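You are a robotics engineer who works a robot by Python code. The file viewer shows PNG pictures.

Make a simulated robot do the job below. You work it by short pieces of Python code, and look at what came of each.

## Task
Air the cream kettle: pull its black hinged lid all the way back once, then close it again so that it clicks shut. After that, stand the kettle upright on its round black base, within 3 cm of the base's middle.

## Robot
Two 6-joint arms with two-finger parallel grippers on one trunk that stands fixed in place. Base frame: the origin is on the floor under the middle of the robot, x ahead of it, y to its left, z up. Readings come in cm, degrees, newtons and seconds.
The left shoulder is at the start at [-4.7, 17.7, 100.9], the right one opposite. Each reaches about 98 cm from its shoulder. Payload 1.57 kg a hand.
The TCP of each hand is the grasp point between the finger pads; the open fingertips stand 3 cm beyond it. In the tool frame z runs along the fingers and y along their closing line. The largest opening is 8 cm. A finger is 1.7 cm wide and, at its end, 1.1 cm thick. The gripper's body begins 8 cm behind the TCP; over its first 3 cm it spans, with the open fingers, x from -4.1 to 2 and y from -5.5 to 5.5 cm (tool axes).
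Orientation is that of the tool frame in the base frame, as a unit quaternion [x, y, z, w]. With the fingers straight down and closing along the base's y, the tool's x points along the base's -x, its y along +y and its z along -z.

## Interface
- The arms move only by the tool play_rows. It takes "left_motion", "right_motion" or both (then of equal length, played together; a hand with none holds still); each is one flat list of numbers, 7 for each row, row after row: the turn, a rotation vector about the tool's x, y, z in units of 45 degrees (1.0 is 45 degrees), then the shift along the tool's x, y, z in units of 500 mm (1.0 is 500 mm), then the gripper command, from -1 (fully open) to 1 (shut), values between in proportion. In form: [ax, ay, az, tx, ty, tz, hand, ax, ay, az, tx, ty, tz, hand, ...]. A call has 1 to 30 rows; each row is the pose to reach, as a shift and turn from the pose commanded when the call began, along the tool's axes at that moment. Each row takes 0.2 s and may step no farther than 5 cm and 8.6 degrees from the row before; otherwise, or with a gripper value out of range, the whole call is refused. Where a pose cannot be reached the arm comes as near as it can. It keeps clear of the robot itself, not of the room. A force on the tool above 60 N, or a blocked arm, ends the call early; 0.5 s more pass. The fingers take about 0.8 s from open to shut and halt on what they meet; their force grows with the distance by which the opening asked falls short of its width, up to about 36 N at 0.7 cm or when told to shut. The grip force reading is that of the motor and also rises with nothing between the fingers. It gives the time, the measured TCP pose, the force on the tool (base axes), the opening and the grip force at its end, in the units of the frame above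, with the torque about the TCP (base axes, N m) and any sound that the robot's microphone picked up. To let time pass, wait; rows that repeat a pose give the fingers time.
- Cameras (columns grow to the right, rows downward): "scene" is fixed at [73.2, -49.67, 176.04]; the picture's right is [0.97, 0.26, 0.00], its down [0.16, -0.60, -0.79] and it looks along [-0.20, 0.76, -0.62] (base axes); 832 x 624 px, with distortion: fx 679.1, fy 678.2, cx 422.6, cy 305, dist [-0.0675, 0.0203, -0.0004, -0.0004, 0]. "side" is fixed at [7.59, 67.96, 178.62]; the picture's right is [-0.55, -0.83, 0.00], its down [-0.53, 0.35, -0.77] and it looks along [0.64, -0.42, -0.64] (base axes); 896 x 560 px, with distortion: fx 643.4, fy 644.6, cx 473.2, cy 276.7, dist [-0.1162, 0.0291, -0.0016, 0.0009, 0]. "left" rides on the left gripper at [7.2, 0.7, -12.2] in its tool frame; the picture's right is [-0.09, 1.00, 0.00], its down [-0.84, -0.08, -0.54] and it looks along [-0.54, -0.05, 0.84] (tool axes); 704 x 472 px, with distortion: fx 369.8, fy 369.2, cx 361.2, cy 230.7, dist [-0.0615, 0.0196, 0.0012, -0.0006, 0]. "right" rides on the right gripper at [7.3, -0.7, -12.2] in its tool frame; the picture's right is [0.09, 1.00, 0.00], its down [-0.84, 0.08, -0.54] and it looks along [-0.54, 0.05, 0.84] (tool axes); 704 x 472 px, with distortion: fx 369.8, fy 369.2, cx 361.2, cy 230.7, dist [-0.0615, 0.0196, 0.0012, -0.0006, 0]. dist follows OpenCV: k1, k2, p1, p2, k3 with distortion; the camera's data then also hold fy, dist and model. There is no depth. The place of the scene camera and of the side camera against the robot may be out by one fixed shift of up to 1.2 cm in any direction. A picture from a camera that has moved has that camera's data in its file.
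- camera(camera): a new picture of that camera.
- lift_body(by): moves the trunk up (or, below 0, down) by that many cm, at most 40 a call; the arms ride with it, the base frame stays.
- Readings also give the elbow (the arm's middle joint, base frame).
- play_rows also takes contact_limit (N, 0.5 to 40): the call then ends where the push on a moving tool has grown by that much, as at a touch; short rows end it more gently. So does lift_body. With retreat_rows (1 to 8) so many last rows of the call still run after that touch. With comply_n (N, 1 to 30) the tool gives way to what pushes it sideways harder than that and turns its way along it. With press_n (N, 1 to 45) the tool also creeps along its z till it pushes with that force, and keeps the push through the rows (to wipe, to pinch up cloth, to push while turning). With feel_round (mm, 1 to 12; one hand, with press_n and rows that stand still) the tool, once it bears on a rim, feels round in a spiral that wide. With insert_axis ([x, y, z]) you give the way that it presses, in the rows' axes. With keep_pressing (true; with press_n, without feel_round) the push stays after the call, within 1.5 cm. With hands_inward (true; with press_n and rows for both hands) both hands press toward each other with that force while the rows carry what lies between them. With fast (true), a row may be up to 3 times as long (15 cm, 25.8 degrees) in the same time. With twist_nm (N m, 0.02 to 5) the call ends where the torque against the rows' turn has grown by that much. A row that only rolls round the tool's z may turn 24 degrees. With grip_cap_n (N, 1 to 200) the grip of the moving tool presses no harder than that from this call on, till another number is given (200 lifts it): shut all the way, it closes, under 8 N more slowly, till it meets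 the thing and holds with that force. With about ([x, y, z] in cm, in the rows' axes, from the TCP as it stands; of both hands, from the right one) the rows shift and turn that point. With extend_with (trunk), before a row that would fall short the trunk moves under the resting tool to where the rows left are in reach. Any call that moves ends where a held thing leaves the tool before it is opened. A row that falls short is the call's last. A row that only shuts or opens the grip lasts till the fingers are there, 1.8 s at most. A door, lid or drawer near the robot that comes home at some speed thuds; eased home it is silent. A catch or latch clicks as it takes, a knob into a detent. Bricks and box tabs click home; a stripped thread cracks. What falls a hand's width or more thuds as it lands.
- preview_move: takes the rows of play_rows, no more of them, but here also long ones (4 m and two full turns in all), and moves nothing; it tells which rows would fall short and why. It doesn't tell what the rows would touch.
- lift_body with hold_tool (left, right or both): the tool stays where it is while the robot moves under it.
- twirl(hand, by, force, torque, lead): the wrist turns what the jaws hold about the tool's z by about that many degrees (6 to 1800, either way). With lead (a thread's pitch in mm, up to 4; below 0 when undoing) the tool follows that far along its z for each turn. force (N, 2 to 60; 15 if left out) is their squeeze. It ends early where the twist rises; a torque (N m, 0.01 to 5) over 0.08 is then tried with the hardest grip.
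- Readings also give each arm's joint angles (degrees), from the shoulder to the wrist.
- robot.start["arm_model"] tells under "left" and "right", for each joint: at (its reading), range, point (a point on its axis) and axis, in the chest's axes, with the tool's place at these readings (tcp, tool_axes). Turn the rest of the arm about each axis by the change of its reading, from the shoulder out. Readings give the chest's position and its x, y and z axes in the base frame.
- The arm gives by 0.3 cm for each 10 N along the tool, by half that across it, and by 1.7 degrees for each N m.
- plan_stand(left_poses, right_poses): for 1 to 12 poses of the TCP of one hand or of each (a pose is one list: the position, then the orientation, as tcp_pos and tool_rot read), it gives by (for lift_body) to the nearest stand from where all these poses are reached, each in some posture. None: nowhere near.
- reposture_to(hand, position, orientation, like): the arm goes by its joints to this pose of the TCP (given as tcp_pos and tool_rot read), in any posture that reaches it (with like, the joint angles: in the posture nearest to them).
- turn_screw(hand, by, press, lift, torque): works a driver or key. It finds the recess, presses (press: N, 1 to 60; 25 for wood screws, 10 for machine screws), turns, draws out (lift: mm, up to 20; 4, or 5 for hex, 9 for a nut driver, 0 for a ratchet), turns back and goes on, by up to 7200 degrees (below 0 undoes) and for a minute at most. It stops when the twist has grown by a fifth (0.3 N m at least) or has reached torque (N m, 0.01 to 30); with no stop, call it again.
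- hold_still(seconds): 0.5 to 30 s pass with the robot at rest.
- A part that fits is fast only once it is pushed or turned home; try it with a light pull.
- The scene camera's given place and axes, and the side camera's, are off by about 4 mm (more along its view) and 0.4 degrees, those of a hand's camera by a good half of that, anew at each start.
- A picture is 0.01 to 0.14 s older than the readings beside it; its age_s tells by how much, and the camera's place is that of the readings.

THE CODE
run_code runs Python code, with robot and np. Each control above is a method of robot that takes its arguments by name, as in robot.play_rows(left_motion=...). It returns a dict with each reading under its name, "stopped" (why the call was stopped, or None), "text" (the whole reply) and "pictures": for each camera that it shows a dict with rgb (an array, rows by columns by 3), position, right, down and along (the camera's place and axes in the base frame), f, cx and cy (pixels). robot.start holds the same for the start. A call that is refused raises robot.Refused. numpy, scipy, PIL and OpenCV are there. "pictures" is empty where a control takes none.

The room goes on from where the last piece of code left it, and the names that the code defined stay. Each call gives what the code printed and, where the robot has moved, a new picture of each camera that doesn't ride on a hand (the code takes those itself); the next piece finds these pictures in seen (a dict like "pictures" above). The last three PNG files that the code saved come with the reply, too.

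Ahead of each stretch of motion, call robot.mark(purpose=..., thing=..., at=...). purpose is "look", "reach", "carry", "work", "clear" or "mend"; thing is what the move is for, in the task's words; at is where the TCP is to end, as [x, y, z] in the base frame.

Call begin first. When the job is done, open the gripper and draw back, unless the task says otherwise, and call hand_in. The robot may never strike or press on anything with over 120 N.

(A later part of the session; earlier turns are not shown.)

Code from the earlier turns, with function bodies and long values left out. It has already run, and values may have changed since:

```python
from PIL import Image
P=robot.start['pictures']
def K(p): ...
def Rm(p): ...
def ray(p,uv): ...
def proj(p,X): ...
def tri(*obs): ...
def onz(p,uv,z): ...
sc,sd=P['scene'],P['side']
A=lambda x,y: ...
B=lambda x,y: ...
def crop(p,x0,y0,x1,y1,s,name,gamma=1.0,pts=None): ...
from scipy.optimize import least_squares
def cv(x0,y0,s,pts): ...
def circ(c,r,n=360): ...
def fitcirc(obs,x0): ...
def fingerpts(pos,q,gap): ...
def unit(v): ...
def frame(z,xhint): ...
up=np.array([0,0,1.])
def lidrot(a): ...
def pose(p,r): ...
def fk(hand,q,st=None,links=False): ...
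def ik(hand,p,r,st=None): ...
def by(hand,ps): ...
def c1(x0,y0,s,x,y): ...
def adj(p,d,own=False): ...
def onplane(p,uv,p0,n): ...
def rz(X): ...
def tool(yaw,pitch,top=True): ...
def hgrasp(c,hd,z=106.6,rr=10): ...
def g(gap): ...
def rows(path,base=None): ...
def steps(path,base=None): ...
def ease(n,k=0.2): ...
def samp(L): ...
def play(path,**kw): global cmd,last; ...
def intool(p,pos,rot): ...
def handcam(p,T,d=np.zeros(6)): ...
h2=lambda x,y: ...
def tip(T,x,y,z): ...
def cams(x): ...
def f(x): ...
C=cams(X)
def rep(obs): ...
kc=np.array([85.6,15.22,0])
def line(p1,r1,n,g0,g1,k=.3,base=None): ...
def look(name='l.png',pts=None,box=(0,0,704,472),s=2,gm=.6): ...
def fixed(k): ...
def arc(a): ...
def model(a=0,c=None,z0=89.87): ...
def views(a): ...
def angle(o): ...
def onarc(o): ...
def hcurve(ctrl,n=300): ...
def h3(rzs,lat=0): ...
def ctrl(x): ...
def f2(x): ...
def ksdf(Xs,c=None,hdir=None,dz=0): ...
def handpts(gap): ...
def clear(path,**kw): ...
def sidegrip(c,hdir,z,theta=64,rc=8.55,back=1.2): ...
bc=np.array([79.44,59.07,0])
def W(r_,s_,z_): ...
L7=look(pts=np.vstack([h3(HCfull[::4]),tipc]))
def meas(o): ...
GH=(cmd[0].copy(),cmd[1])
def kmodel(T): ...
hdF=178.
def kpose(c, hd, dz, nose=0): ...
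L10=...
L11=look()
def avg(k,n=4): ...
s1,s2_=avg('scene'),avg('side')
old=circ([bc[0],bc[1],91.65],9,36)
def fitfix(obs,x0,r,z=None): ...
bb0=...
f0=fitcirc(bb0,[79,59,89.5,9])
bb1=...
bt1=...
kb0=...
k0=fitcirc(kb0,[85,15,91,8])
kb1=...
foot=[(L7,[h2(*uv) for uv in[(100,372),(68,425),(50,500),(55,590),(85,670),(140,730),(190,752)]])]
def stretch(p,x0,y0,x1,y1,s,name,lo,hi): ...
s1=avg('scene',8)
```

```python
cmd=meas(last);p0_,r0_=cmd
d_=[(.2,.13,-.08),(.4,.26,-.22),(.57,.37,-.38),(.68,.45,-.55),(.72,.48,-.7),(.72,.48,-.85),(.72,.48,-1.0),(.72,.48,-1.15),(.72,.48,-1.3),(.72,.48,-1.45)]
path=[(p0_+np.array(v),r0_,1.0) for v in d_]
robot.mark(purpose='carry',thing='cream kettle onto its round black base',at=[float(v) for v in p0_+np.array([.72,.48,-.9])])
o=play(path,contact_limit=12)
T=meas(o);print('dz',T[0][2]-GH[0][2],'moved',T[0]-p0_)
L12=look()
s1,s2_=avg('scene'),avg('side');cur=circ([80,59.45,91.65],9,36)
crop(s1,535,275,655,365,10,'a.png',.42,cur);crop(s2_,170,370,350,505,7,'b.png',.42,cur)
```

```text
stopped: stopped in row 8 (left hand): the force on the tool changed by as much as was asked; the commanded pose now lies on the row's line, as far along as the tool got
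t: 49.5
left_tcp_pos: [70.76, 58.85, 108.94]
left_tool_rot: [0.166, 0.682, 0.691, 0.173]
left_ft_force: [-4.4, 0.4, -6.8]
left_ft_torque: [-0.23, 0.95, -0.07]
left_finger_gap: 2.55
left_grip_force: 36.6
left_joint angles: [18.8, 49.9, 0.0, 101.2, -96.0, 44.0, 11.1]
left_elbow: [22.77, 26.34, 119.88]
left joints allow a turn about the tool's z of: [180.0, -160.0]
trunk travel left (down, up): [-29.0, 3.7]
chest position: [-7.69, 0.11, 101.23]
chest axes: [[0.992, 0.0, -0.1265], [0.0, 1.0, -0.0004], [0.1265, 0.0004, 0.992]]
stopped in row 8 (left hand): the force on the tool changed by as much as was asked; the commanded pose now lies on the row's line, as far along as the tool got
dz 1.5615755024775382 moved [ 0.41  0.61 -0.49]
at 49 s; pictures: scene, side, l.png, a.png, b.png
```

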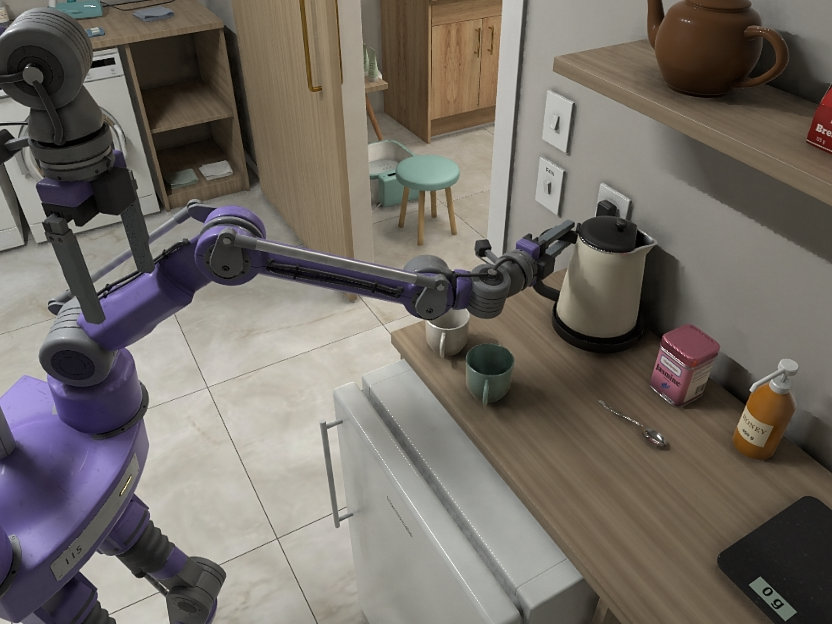

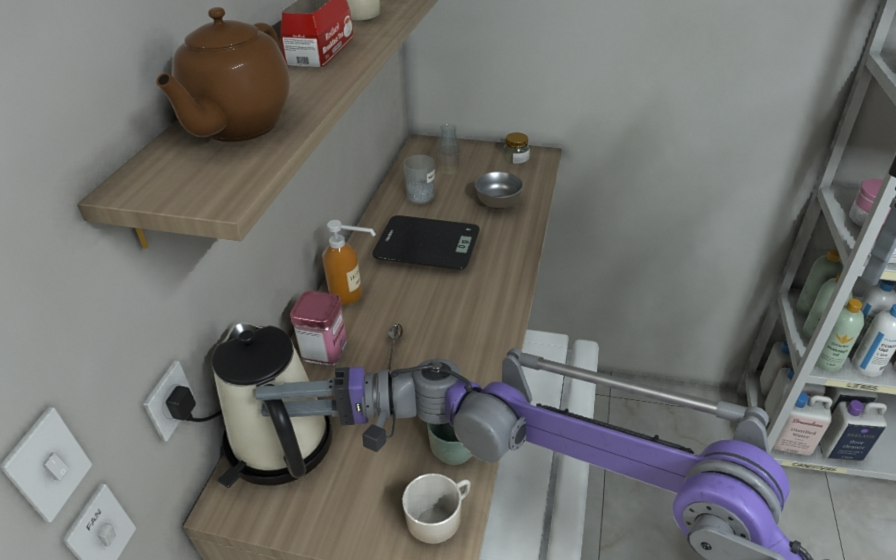

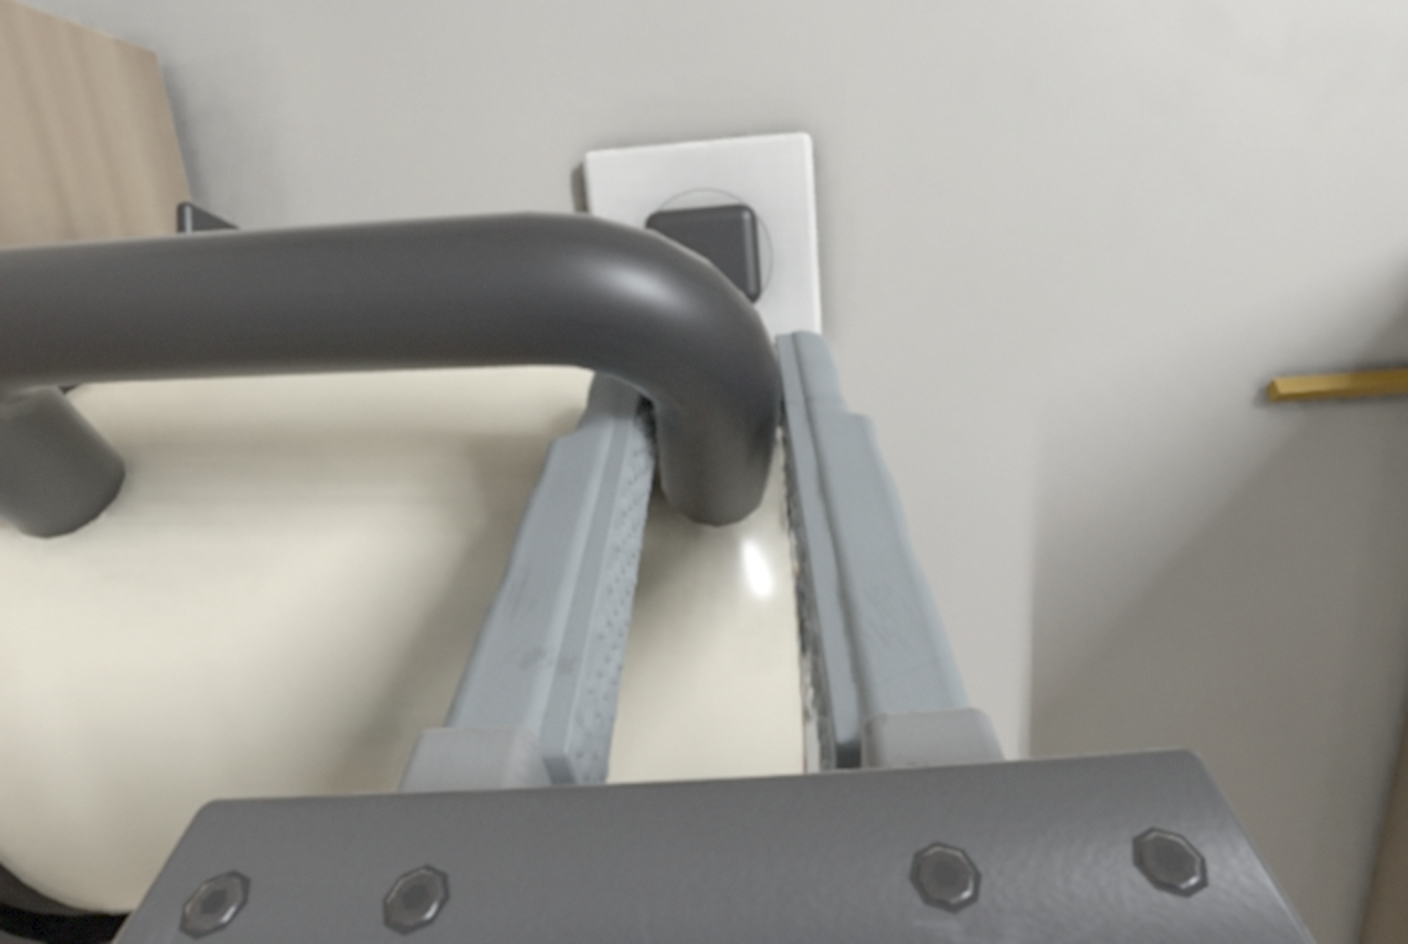

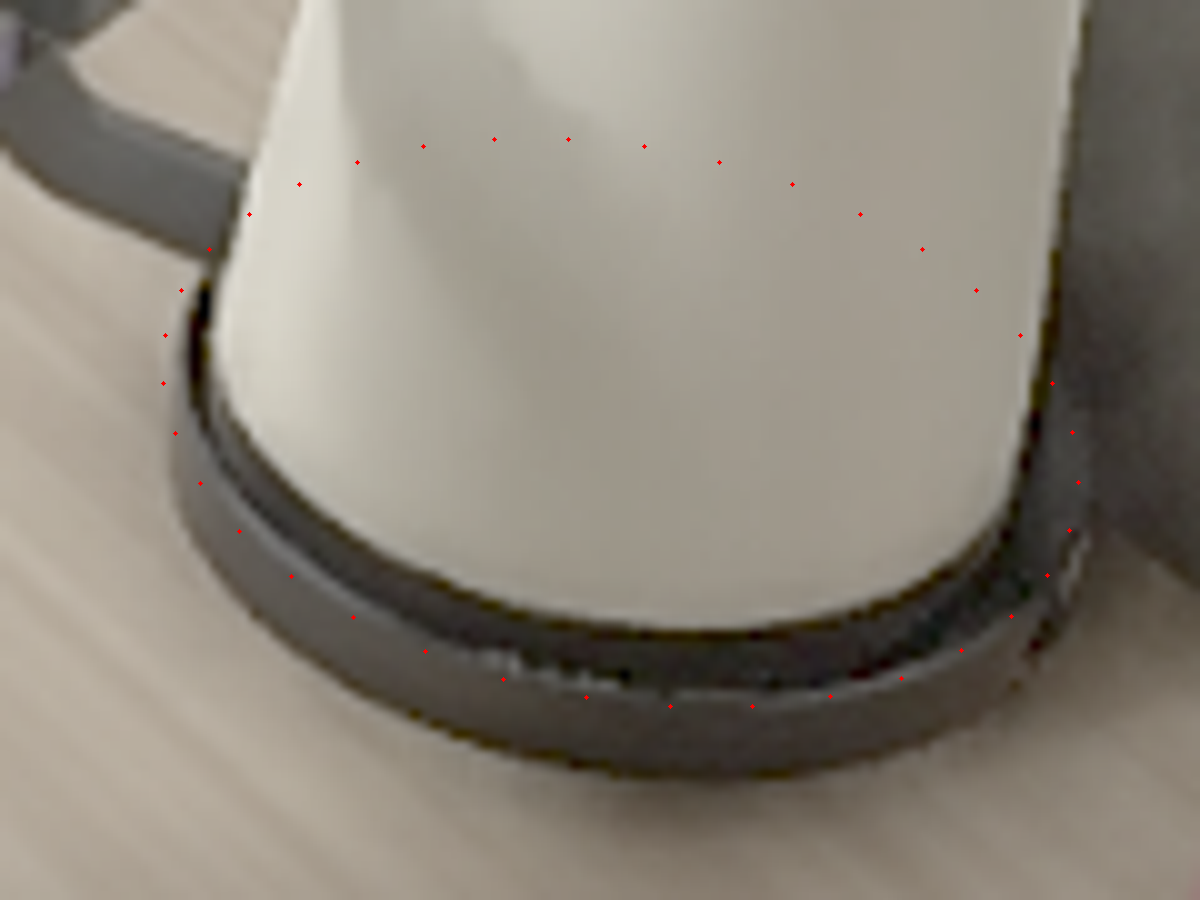

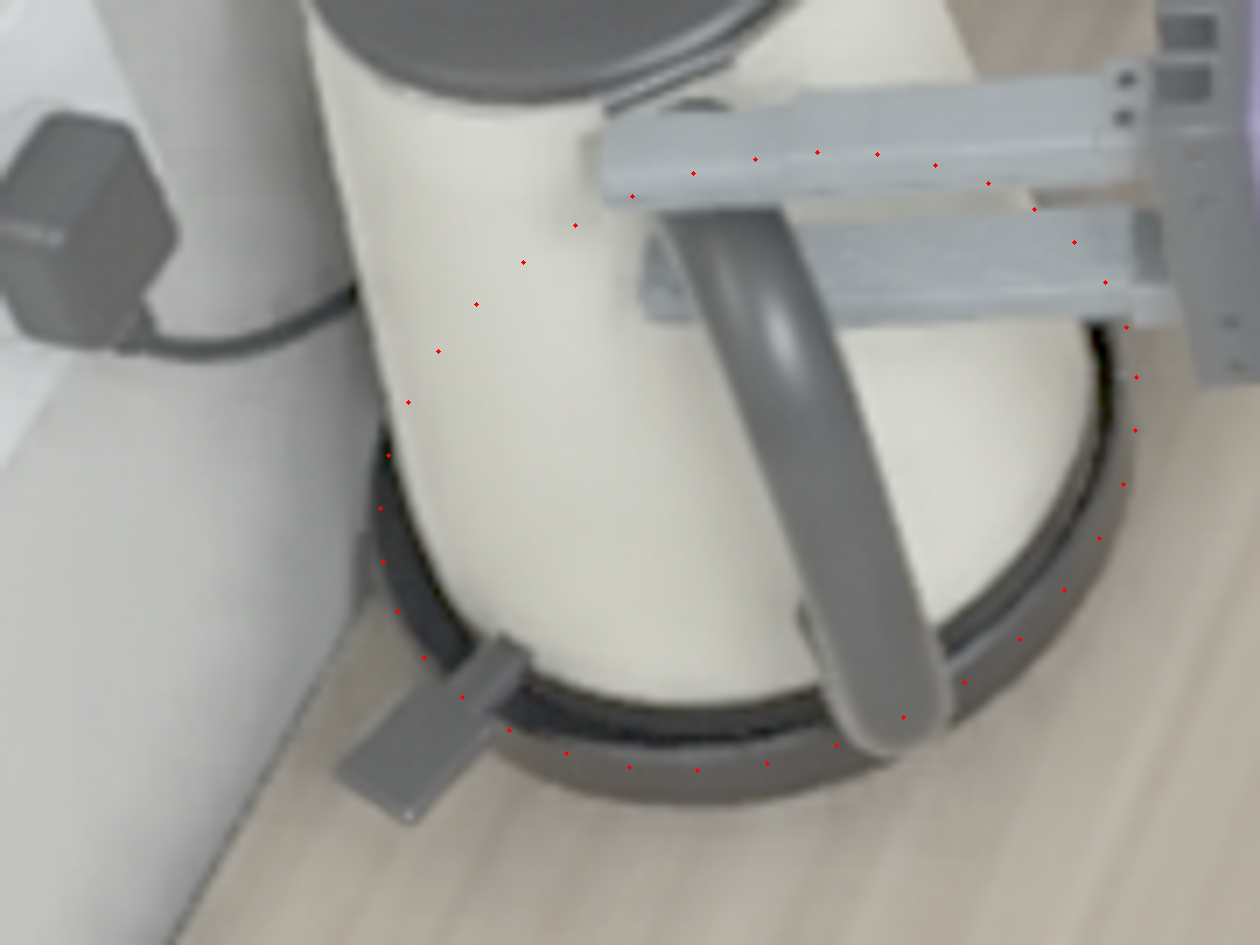

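```python
cmd=meas(last);zt=cmd[1].as_matrix()[:,2]
pend=cmd[0]-16*zt+up*4
robot.mark(purpose='clear',thing='cream kettle',at=[float(v) for v in pend])
o=play([(cmd[0],cmd[1],g(4.3))])
L13=look()
s1,s2_=avg('scene'),avg('side')
crop(s1,535,200,665,365,7,'a.png',.45);crop(s2_,190,310,350,500,6,'b.png',.45)
```

```text
stopped: None
t: 51.2
left_tcp_pos: [71.13, 58.79, 108.75]
left_tool_rot: [0.172, 0.684, 0.688, 0.168]
left_ft_force: [0.3, 0.2, 0.2]
left_mean force: [-0.34, -0.23, -0.58]
left_ft_torque: [-0.01, 0.01, 0.01]
left_finger_gap: 4.33
left_grip_force: 0.1
left_joint angles: [18.8, 50.3, 0.0, 100.8, -95.2, 43.8, 9.9]
left_elbow: [22.82, 26.47, 119.65]
left joints allow a turn about the tool's z of: [180.0, -160.0]
trunk travel left (down, up): [-29.0, 3.8]
chest position: [-7.7, 0.07, 101.24]
chest axes: [[0.992, 0.0, -0.1263], [0.0, 1.0, 0.0], [0.1263, 0.0, 0.992]]
at 51 s; pictures: scene, side, l.png, a.png, b.png
```

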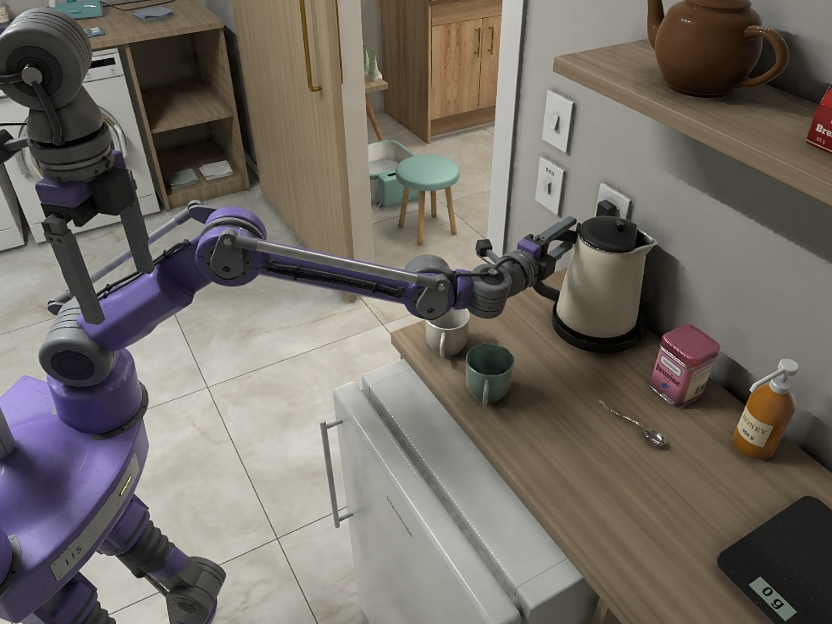

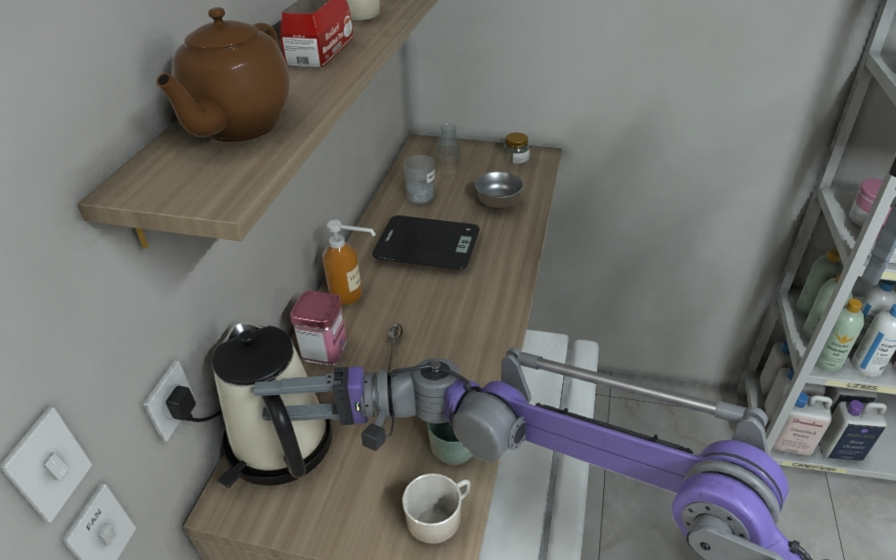

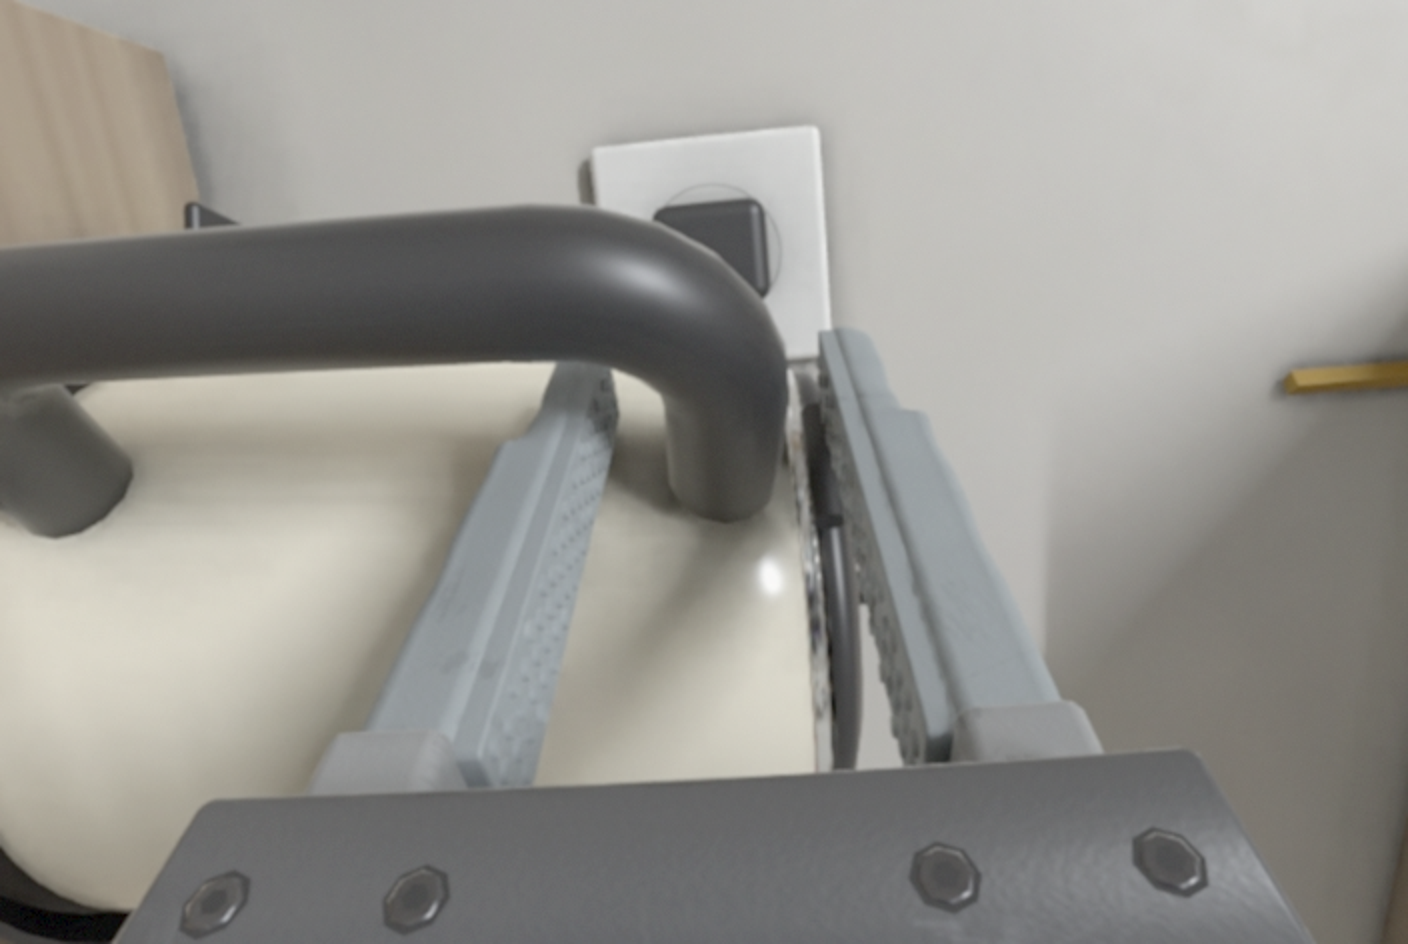

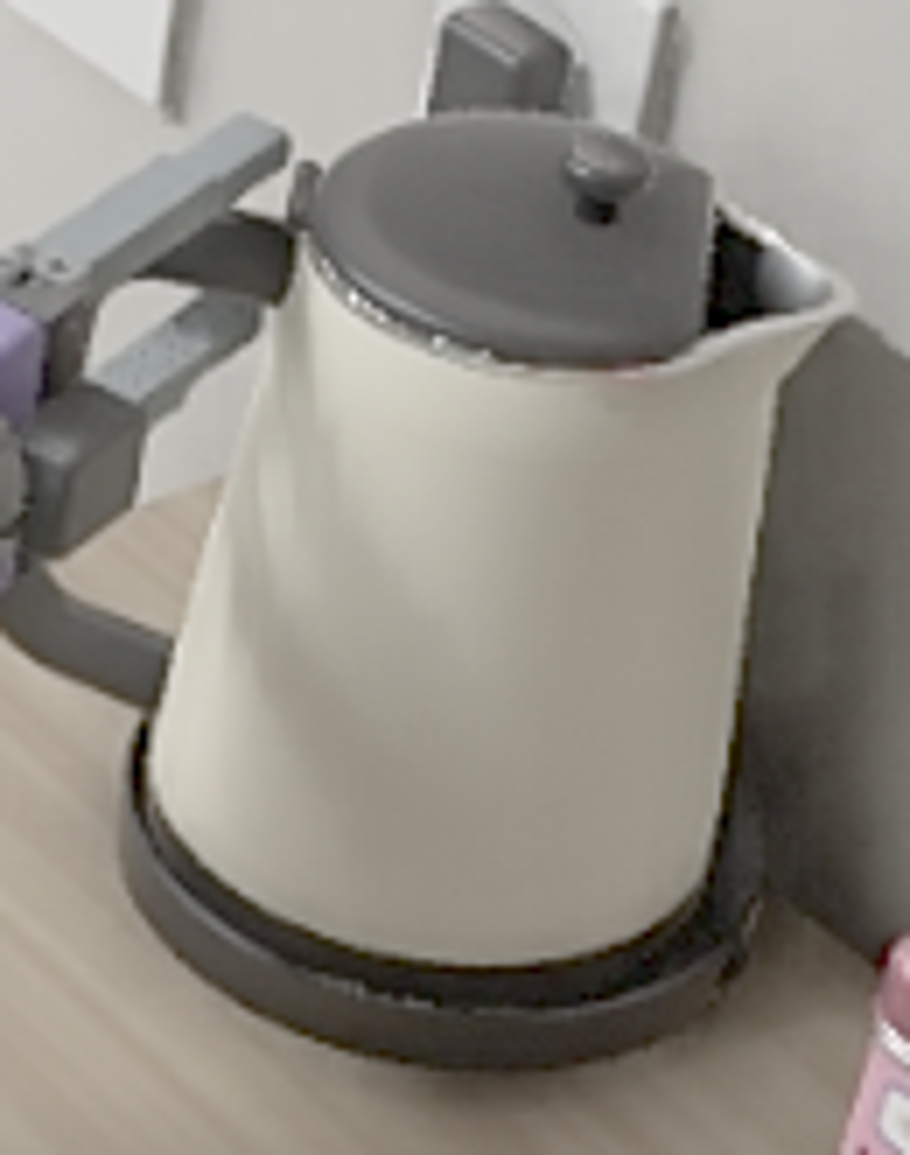

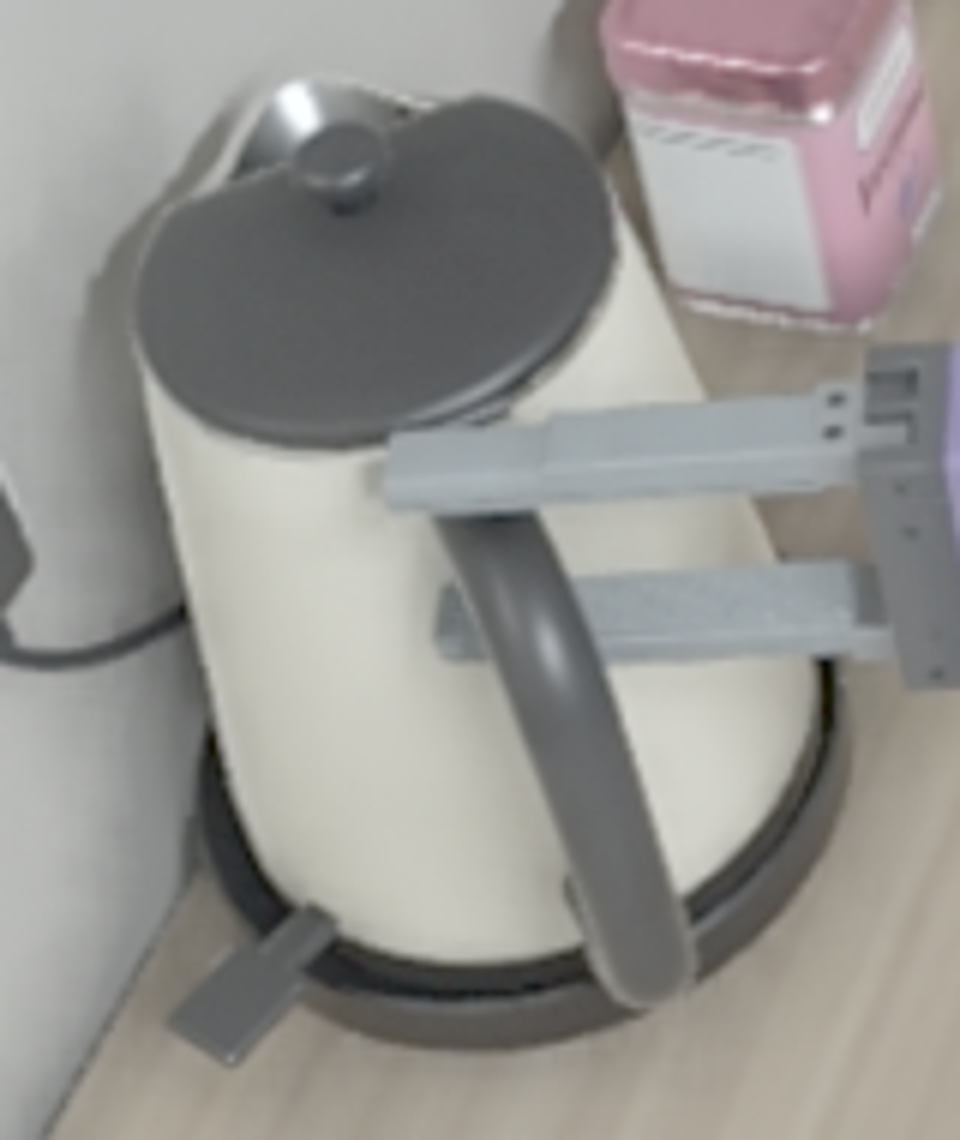

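```python
bb2=[(C['sc'],cv(535,200,7,[(120,860),(150,925),(215,985),(300,1032),(400,1062),(490,1071),(580,1064),(660,1040),(720,1002)])),
     (C['sd'],cv(190,310,6,[(320,1012),(400,1042),(480,1050),(570,1037),(720,968),(800,885),(848,785)]))]
b2=fitfix(bb2,[80,59,89.5],8.92);print('base',b2)
kb2=[(C['sc'],cv(535,200,7,[(152,790),(185,850),(250,905),(330,942),(410,962),(490,968),(570,959),(650,930),(695,892)])),
     (C['sd'],cv(190,310,6,[(240,835),(270,888),(350,940),(430,961),(510,962),(580,949),(690,902),(760,838),(805,765),(817,700)]))]
k2=fitfix(kb2,[80,59,92.5],7.95);print('kettle foot',k2)
kn=tri((C['sc'],c1(535,200,7,606,166)),(C['sd'],c1(190,310,6,343,160)));print('knob',kn)
top=kn[0]+1.27*np.array([np.cos(np.radians(hdF)),np.sin(np.radians(hdF)),0]);v=top-k2[0]
lean=np.degrees(np.arctan2(np.hypot(*v[:2]),v[2]));off=np.hypot(*(k2[0]-b2[0])[:2])
print('lean',lean,'offset',off,'knob over foot',v[2],'(start 20.66)','base moved',b2[0]-f0[0][:3])
if lean<2.5 and off<1:
    cmd=meas(last);zt=cmd[1].as_matrix()[:,2];path=[]
    for s in ease(13,.3):
        d=16*min(s,1);e=np.clip((d-5)/11,0,1)
        path.append((cmd[0]-d*zt+up*4*e**2,cmd[1],g(4.3+3.7*e)))
    pv=robot.preview_move(left_motion=rows(path))['text'];print(pv)
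    if 'every row' in pv:
        o=play(path);L14=look()
        s1,s2_=avg('scene'),avg('side')
        crop(s1,515,200,665,365,6,'a.png',.5);crop(s2_,160,310,350,500,5,'b.png',.5)
```

```text
base (array([80.38, 59.55, 89.68]), np.float64(0.065))
kettle foot (array([79.81, 59.34, 92.64]), np.float64(0.088))
knob (array([ 81.1 ,  59.17, 113.32]), [0.0, 0.0])
lean 0.3529213038650427 offset 0.607453701939489 knob over foot 20.679999999999993 (start 20.66) base moved [ 0.89  0.56 -0.01]
every row is in reach
stopped: None
t: 54.1
left_tcp_pos: [63.52, 44.85, 112.72]
left_tool_rot: [0.174, 0.684, 0.688, 0.171]
left_ft_force: [0.1, -0.6, 0.0]
left_ft_torque: [0.0, 0.02, 0.03]
left_finger_gap: 8.0
left_grip_force: 0.0
left_joint angles: [7.9, 29.2, 0.0, 110.4, -94.5, 54.2, 8.7]
left_elbow: [15.83, 19.7, 128.48]
left joints allow a turn about the tool's z of: [180.0, -160.0]
trunk travel left (down, up): [-29.0, 3.8]
chest position: [-7.71, 0.07, 101.23]
chest axes: [[0.992, 0.0, -0.1262], [0.0, 1.0, 0.0], [0.1262, 0.0, 0.992]]
at 54 s; pictures: scene, side, l.png, a.png, b.png
```

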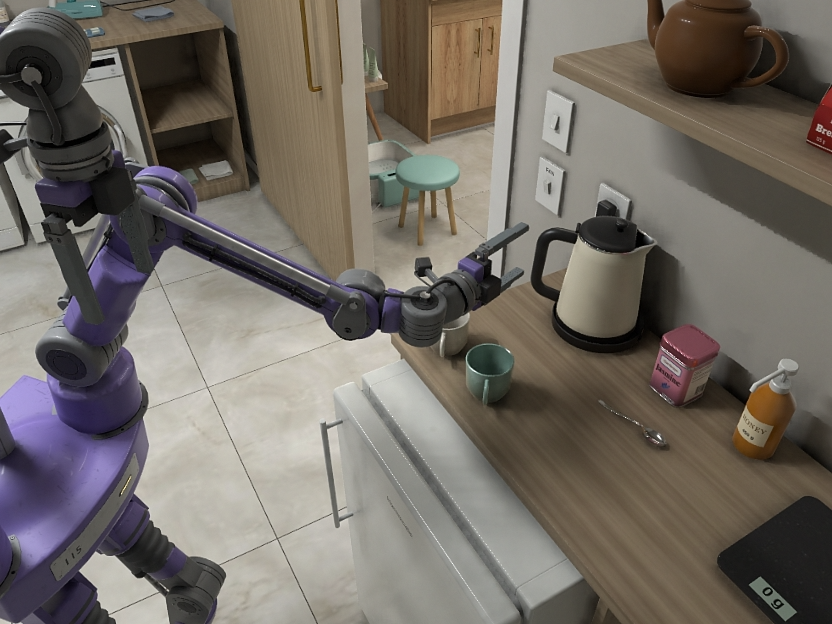

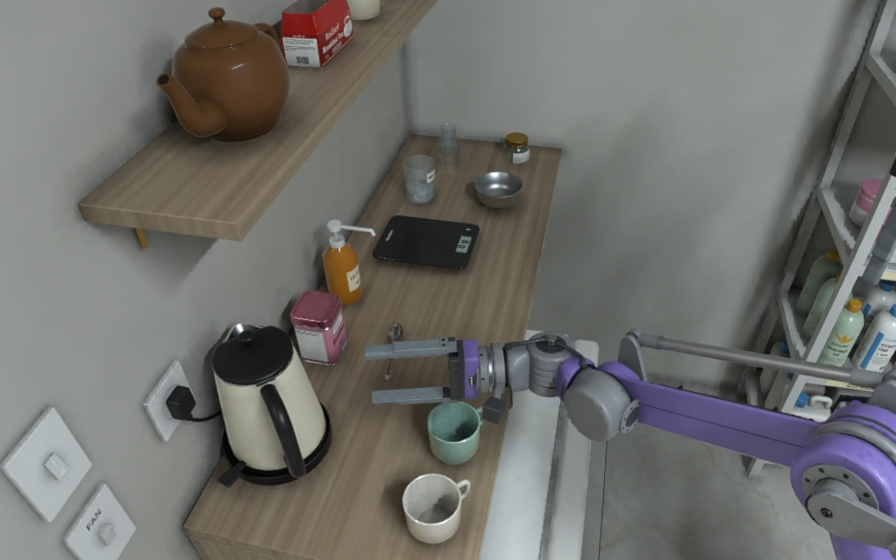

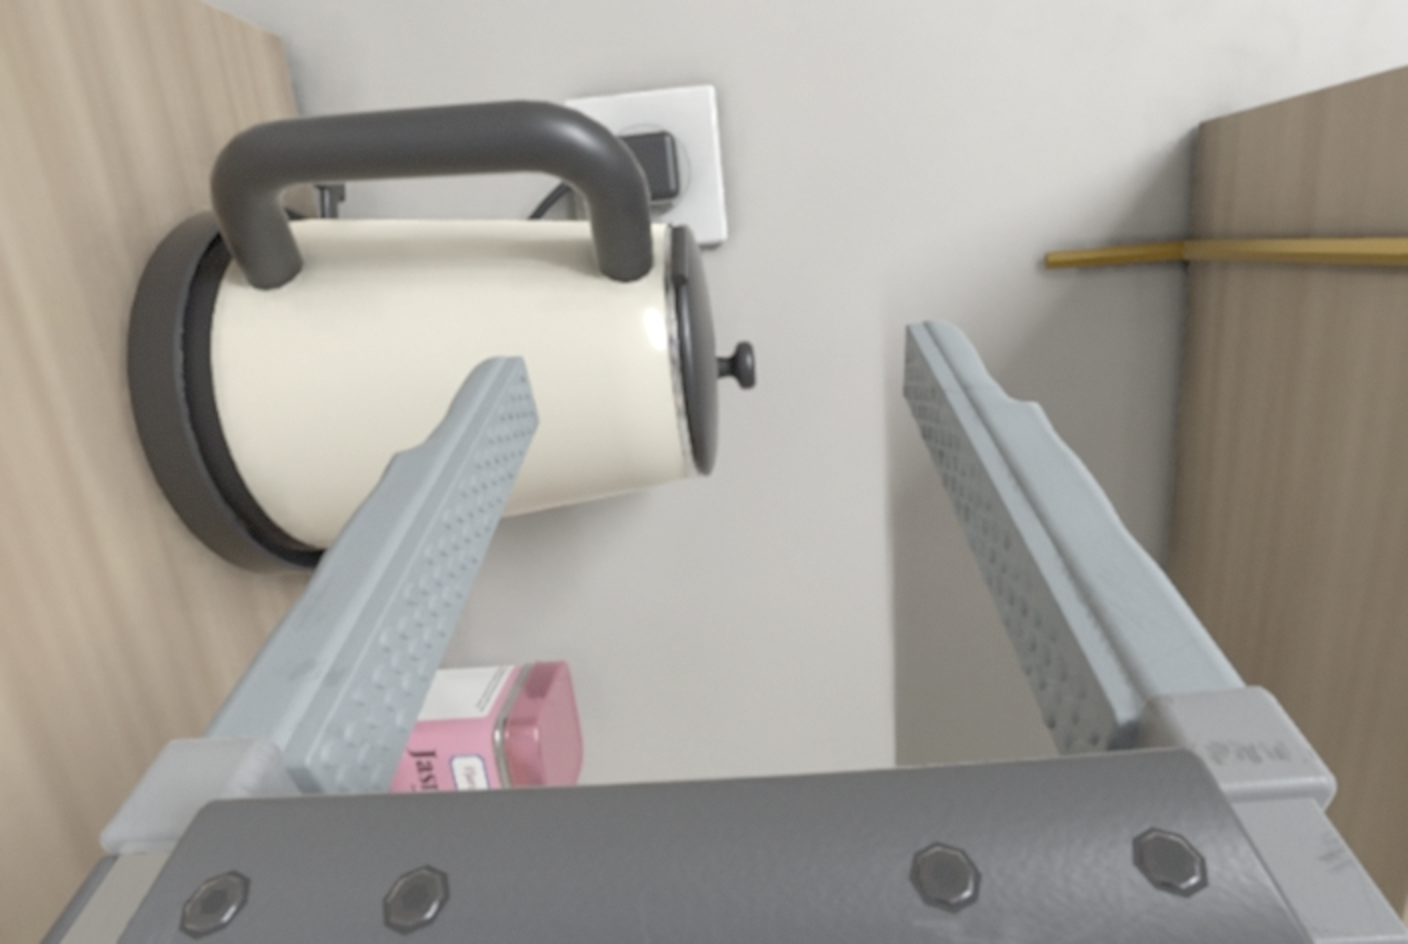

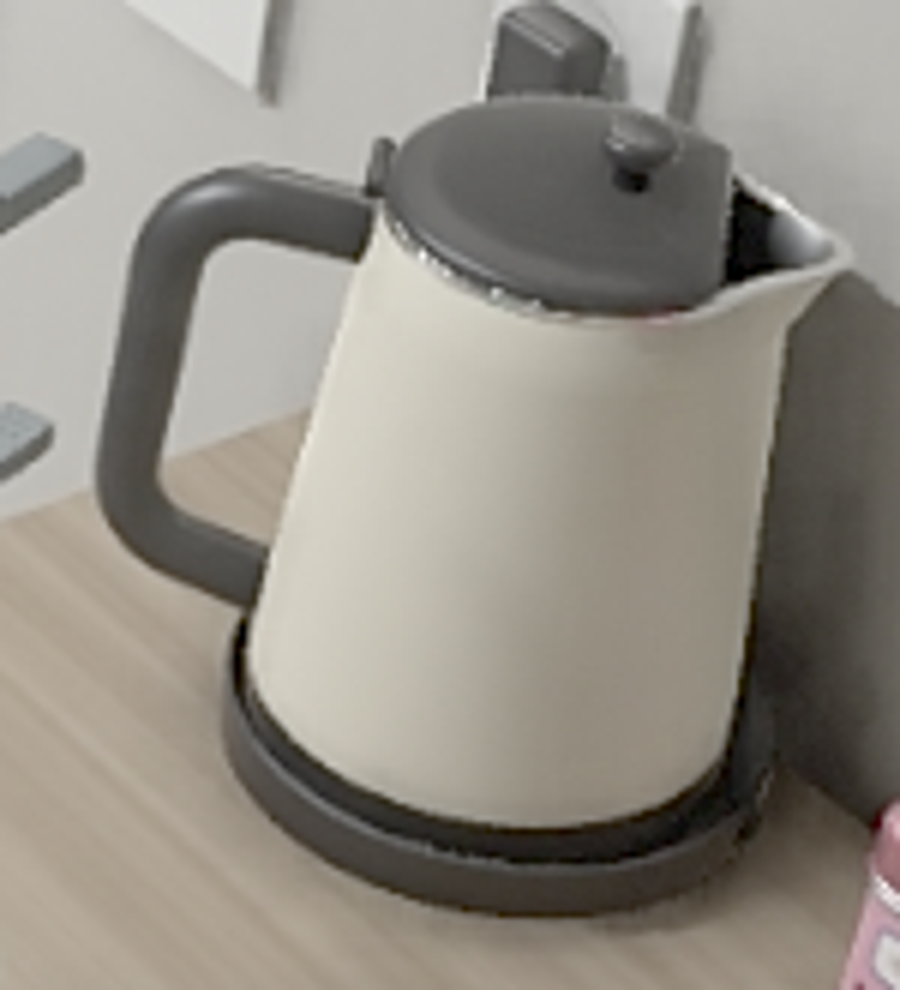

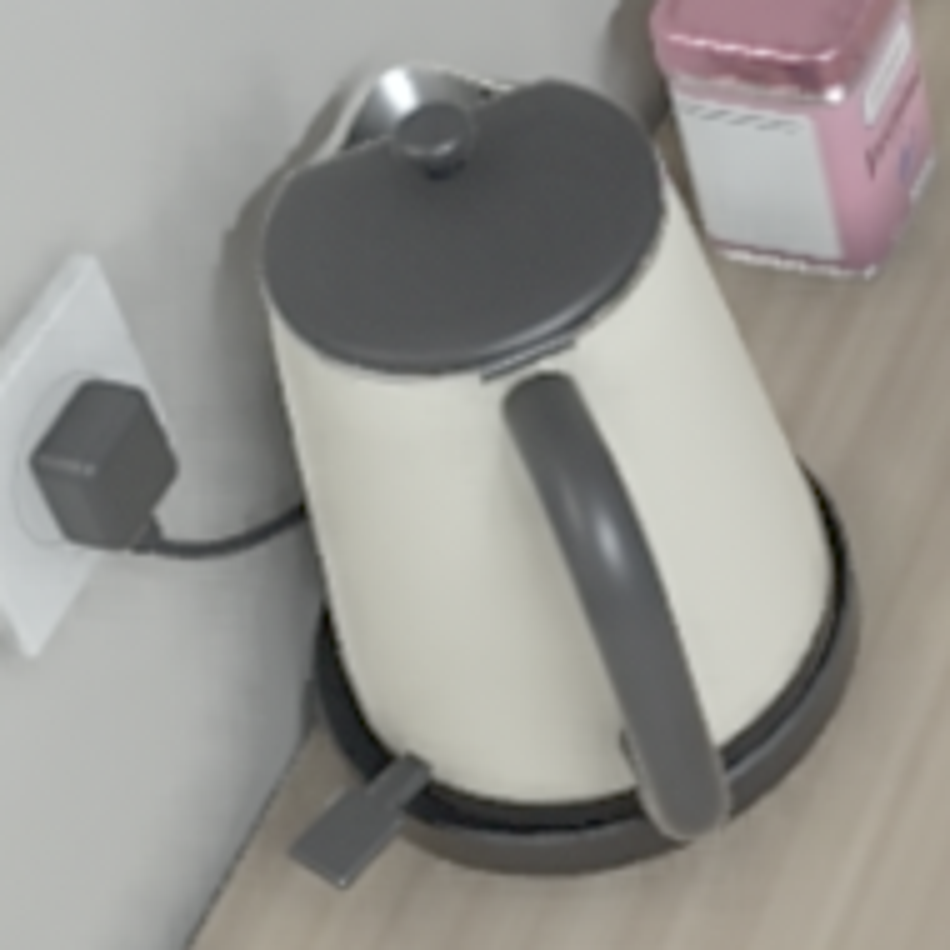

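```python
bL=[(L14,[h2(*u) for u in[(190,218),(155,255),(135,305),(128,360),(138,430),(168,500),(210,548),(255,570)]])]
kL=[(L14,[h2(*u) for u in[(222,280),(212,330),(214,390),(232,455),(262,507),(300,540)]])]
print('base',fitfix(bb2+bL,[80,59,89.5],8.92),fitcirc(bb2+bL,[80,59,89.5,9]))
print('kettle',fitfix(kb2+kL,[80,59,92.5],7.95),fitcirc(kb2+kL,[80,59,92.5,8]))
print('knob',tri((C['sc'],c1(515,200,6,640,142)),(C['sd'],c1(160,310,5,435,134)),(L14,h2(745,365))))
def dif(k): return np.clip(np.abs(np.array(P[k]['rgb'],float)-np.array(seen[k]['rgb'],float))*3,0,255).astype(np.uint8)
Image.fromarray(dif('scene')).save('a.png');Image.fromarray(dif('side')).save('b.png')
```

```text
base (array([80.28, 59.61, 89.55]), np.float64(0.171)) (array([80.28, 59.61, 89.53,  8.9 ]), np.float64(0.171))
kettle (array([79.78, 59.37, 92.59]), np.float64(0.1)) (array([79.79, 59.37, 92.62,  7.97]), np.float64(0.099))
knob (array([ 81.07,  59.32, 113.24]), [0.06, 0.14, 0.17])
at 54 s; pictures: a.png, b.png
```

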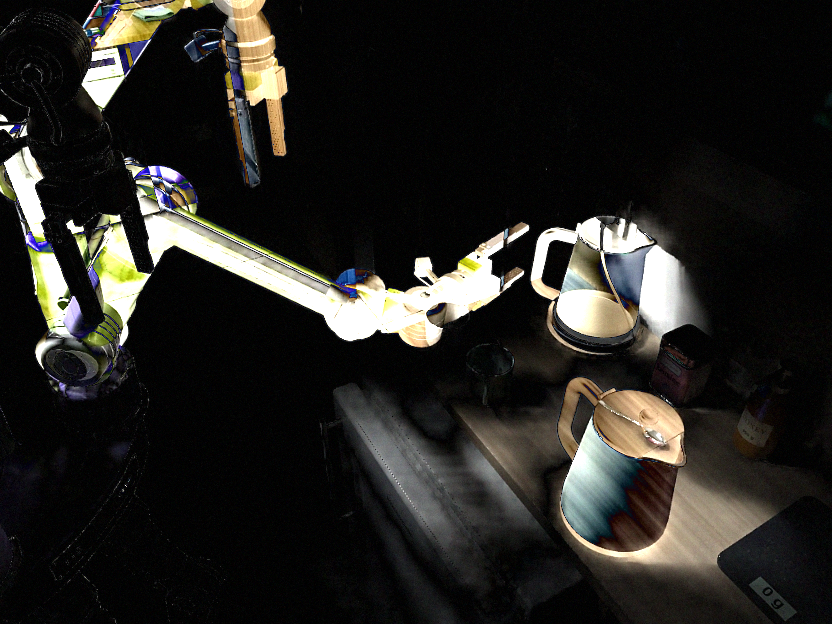

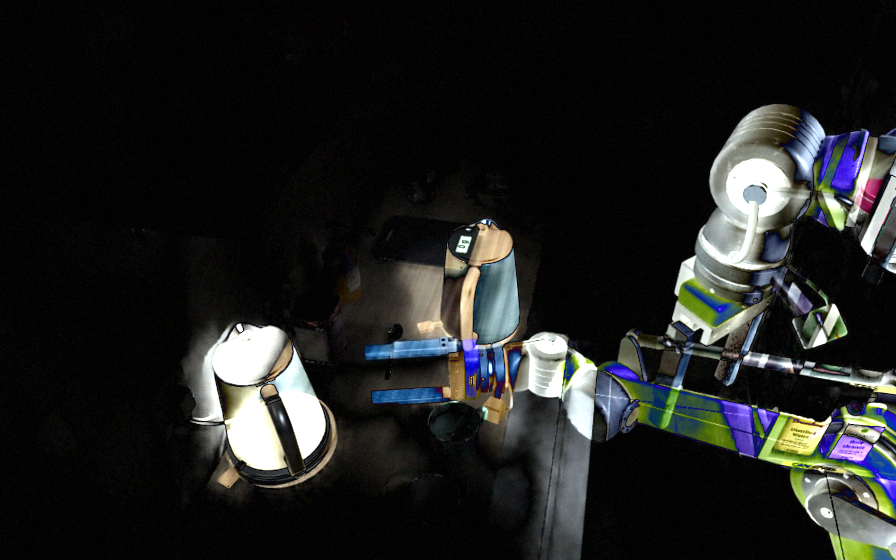

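Request:
hand_in()

```text
Handed in.
```

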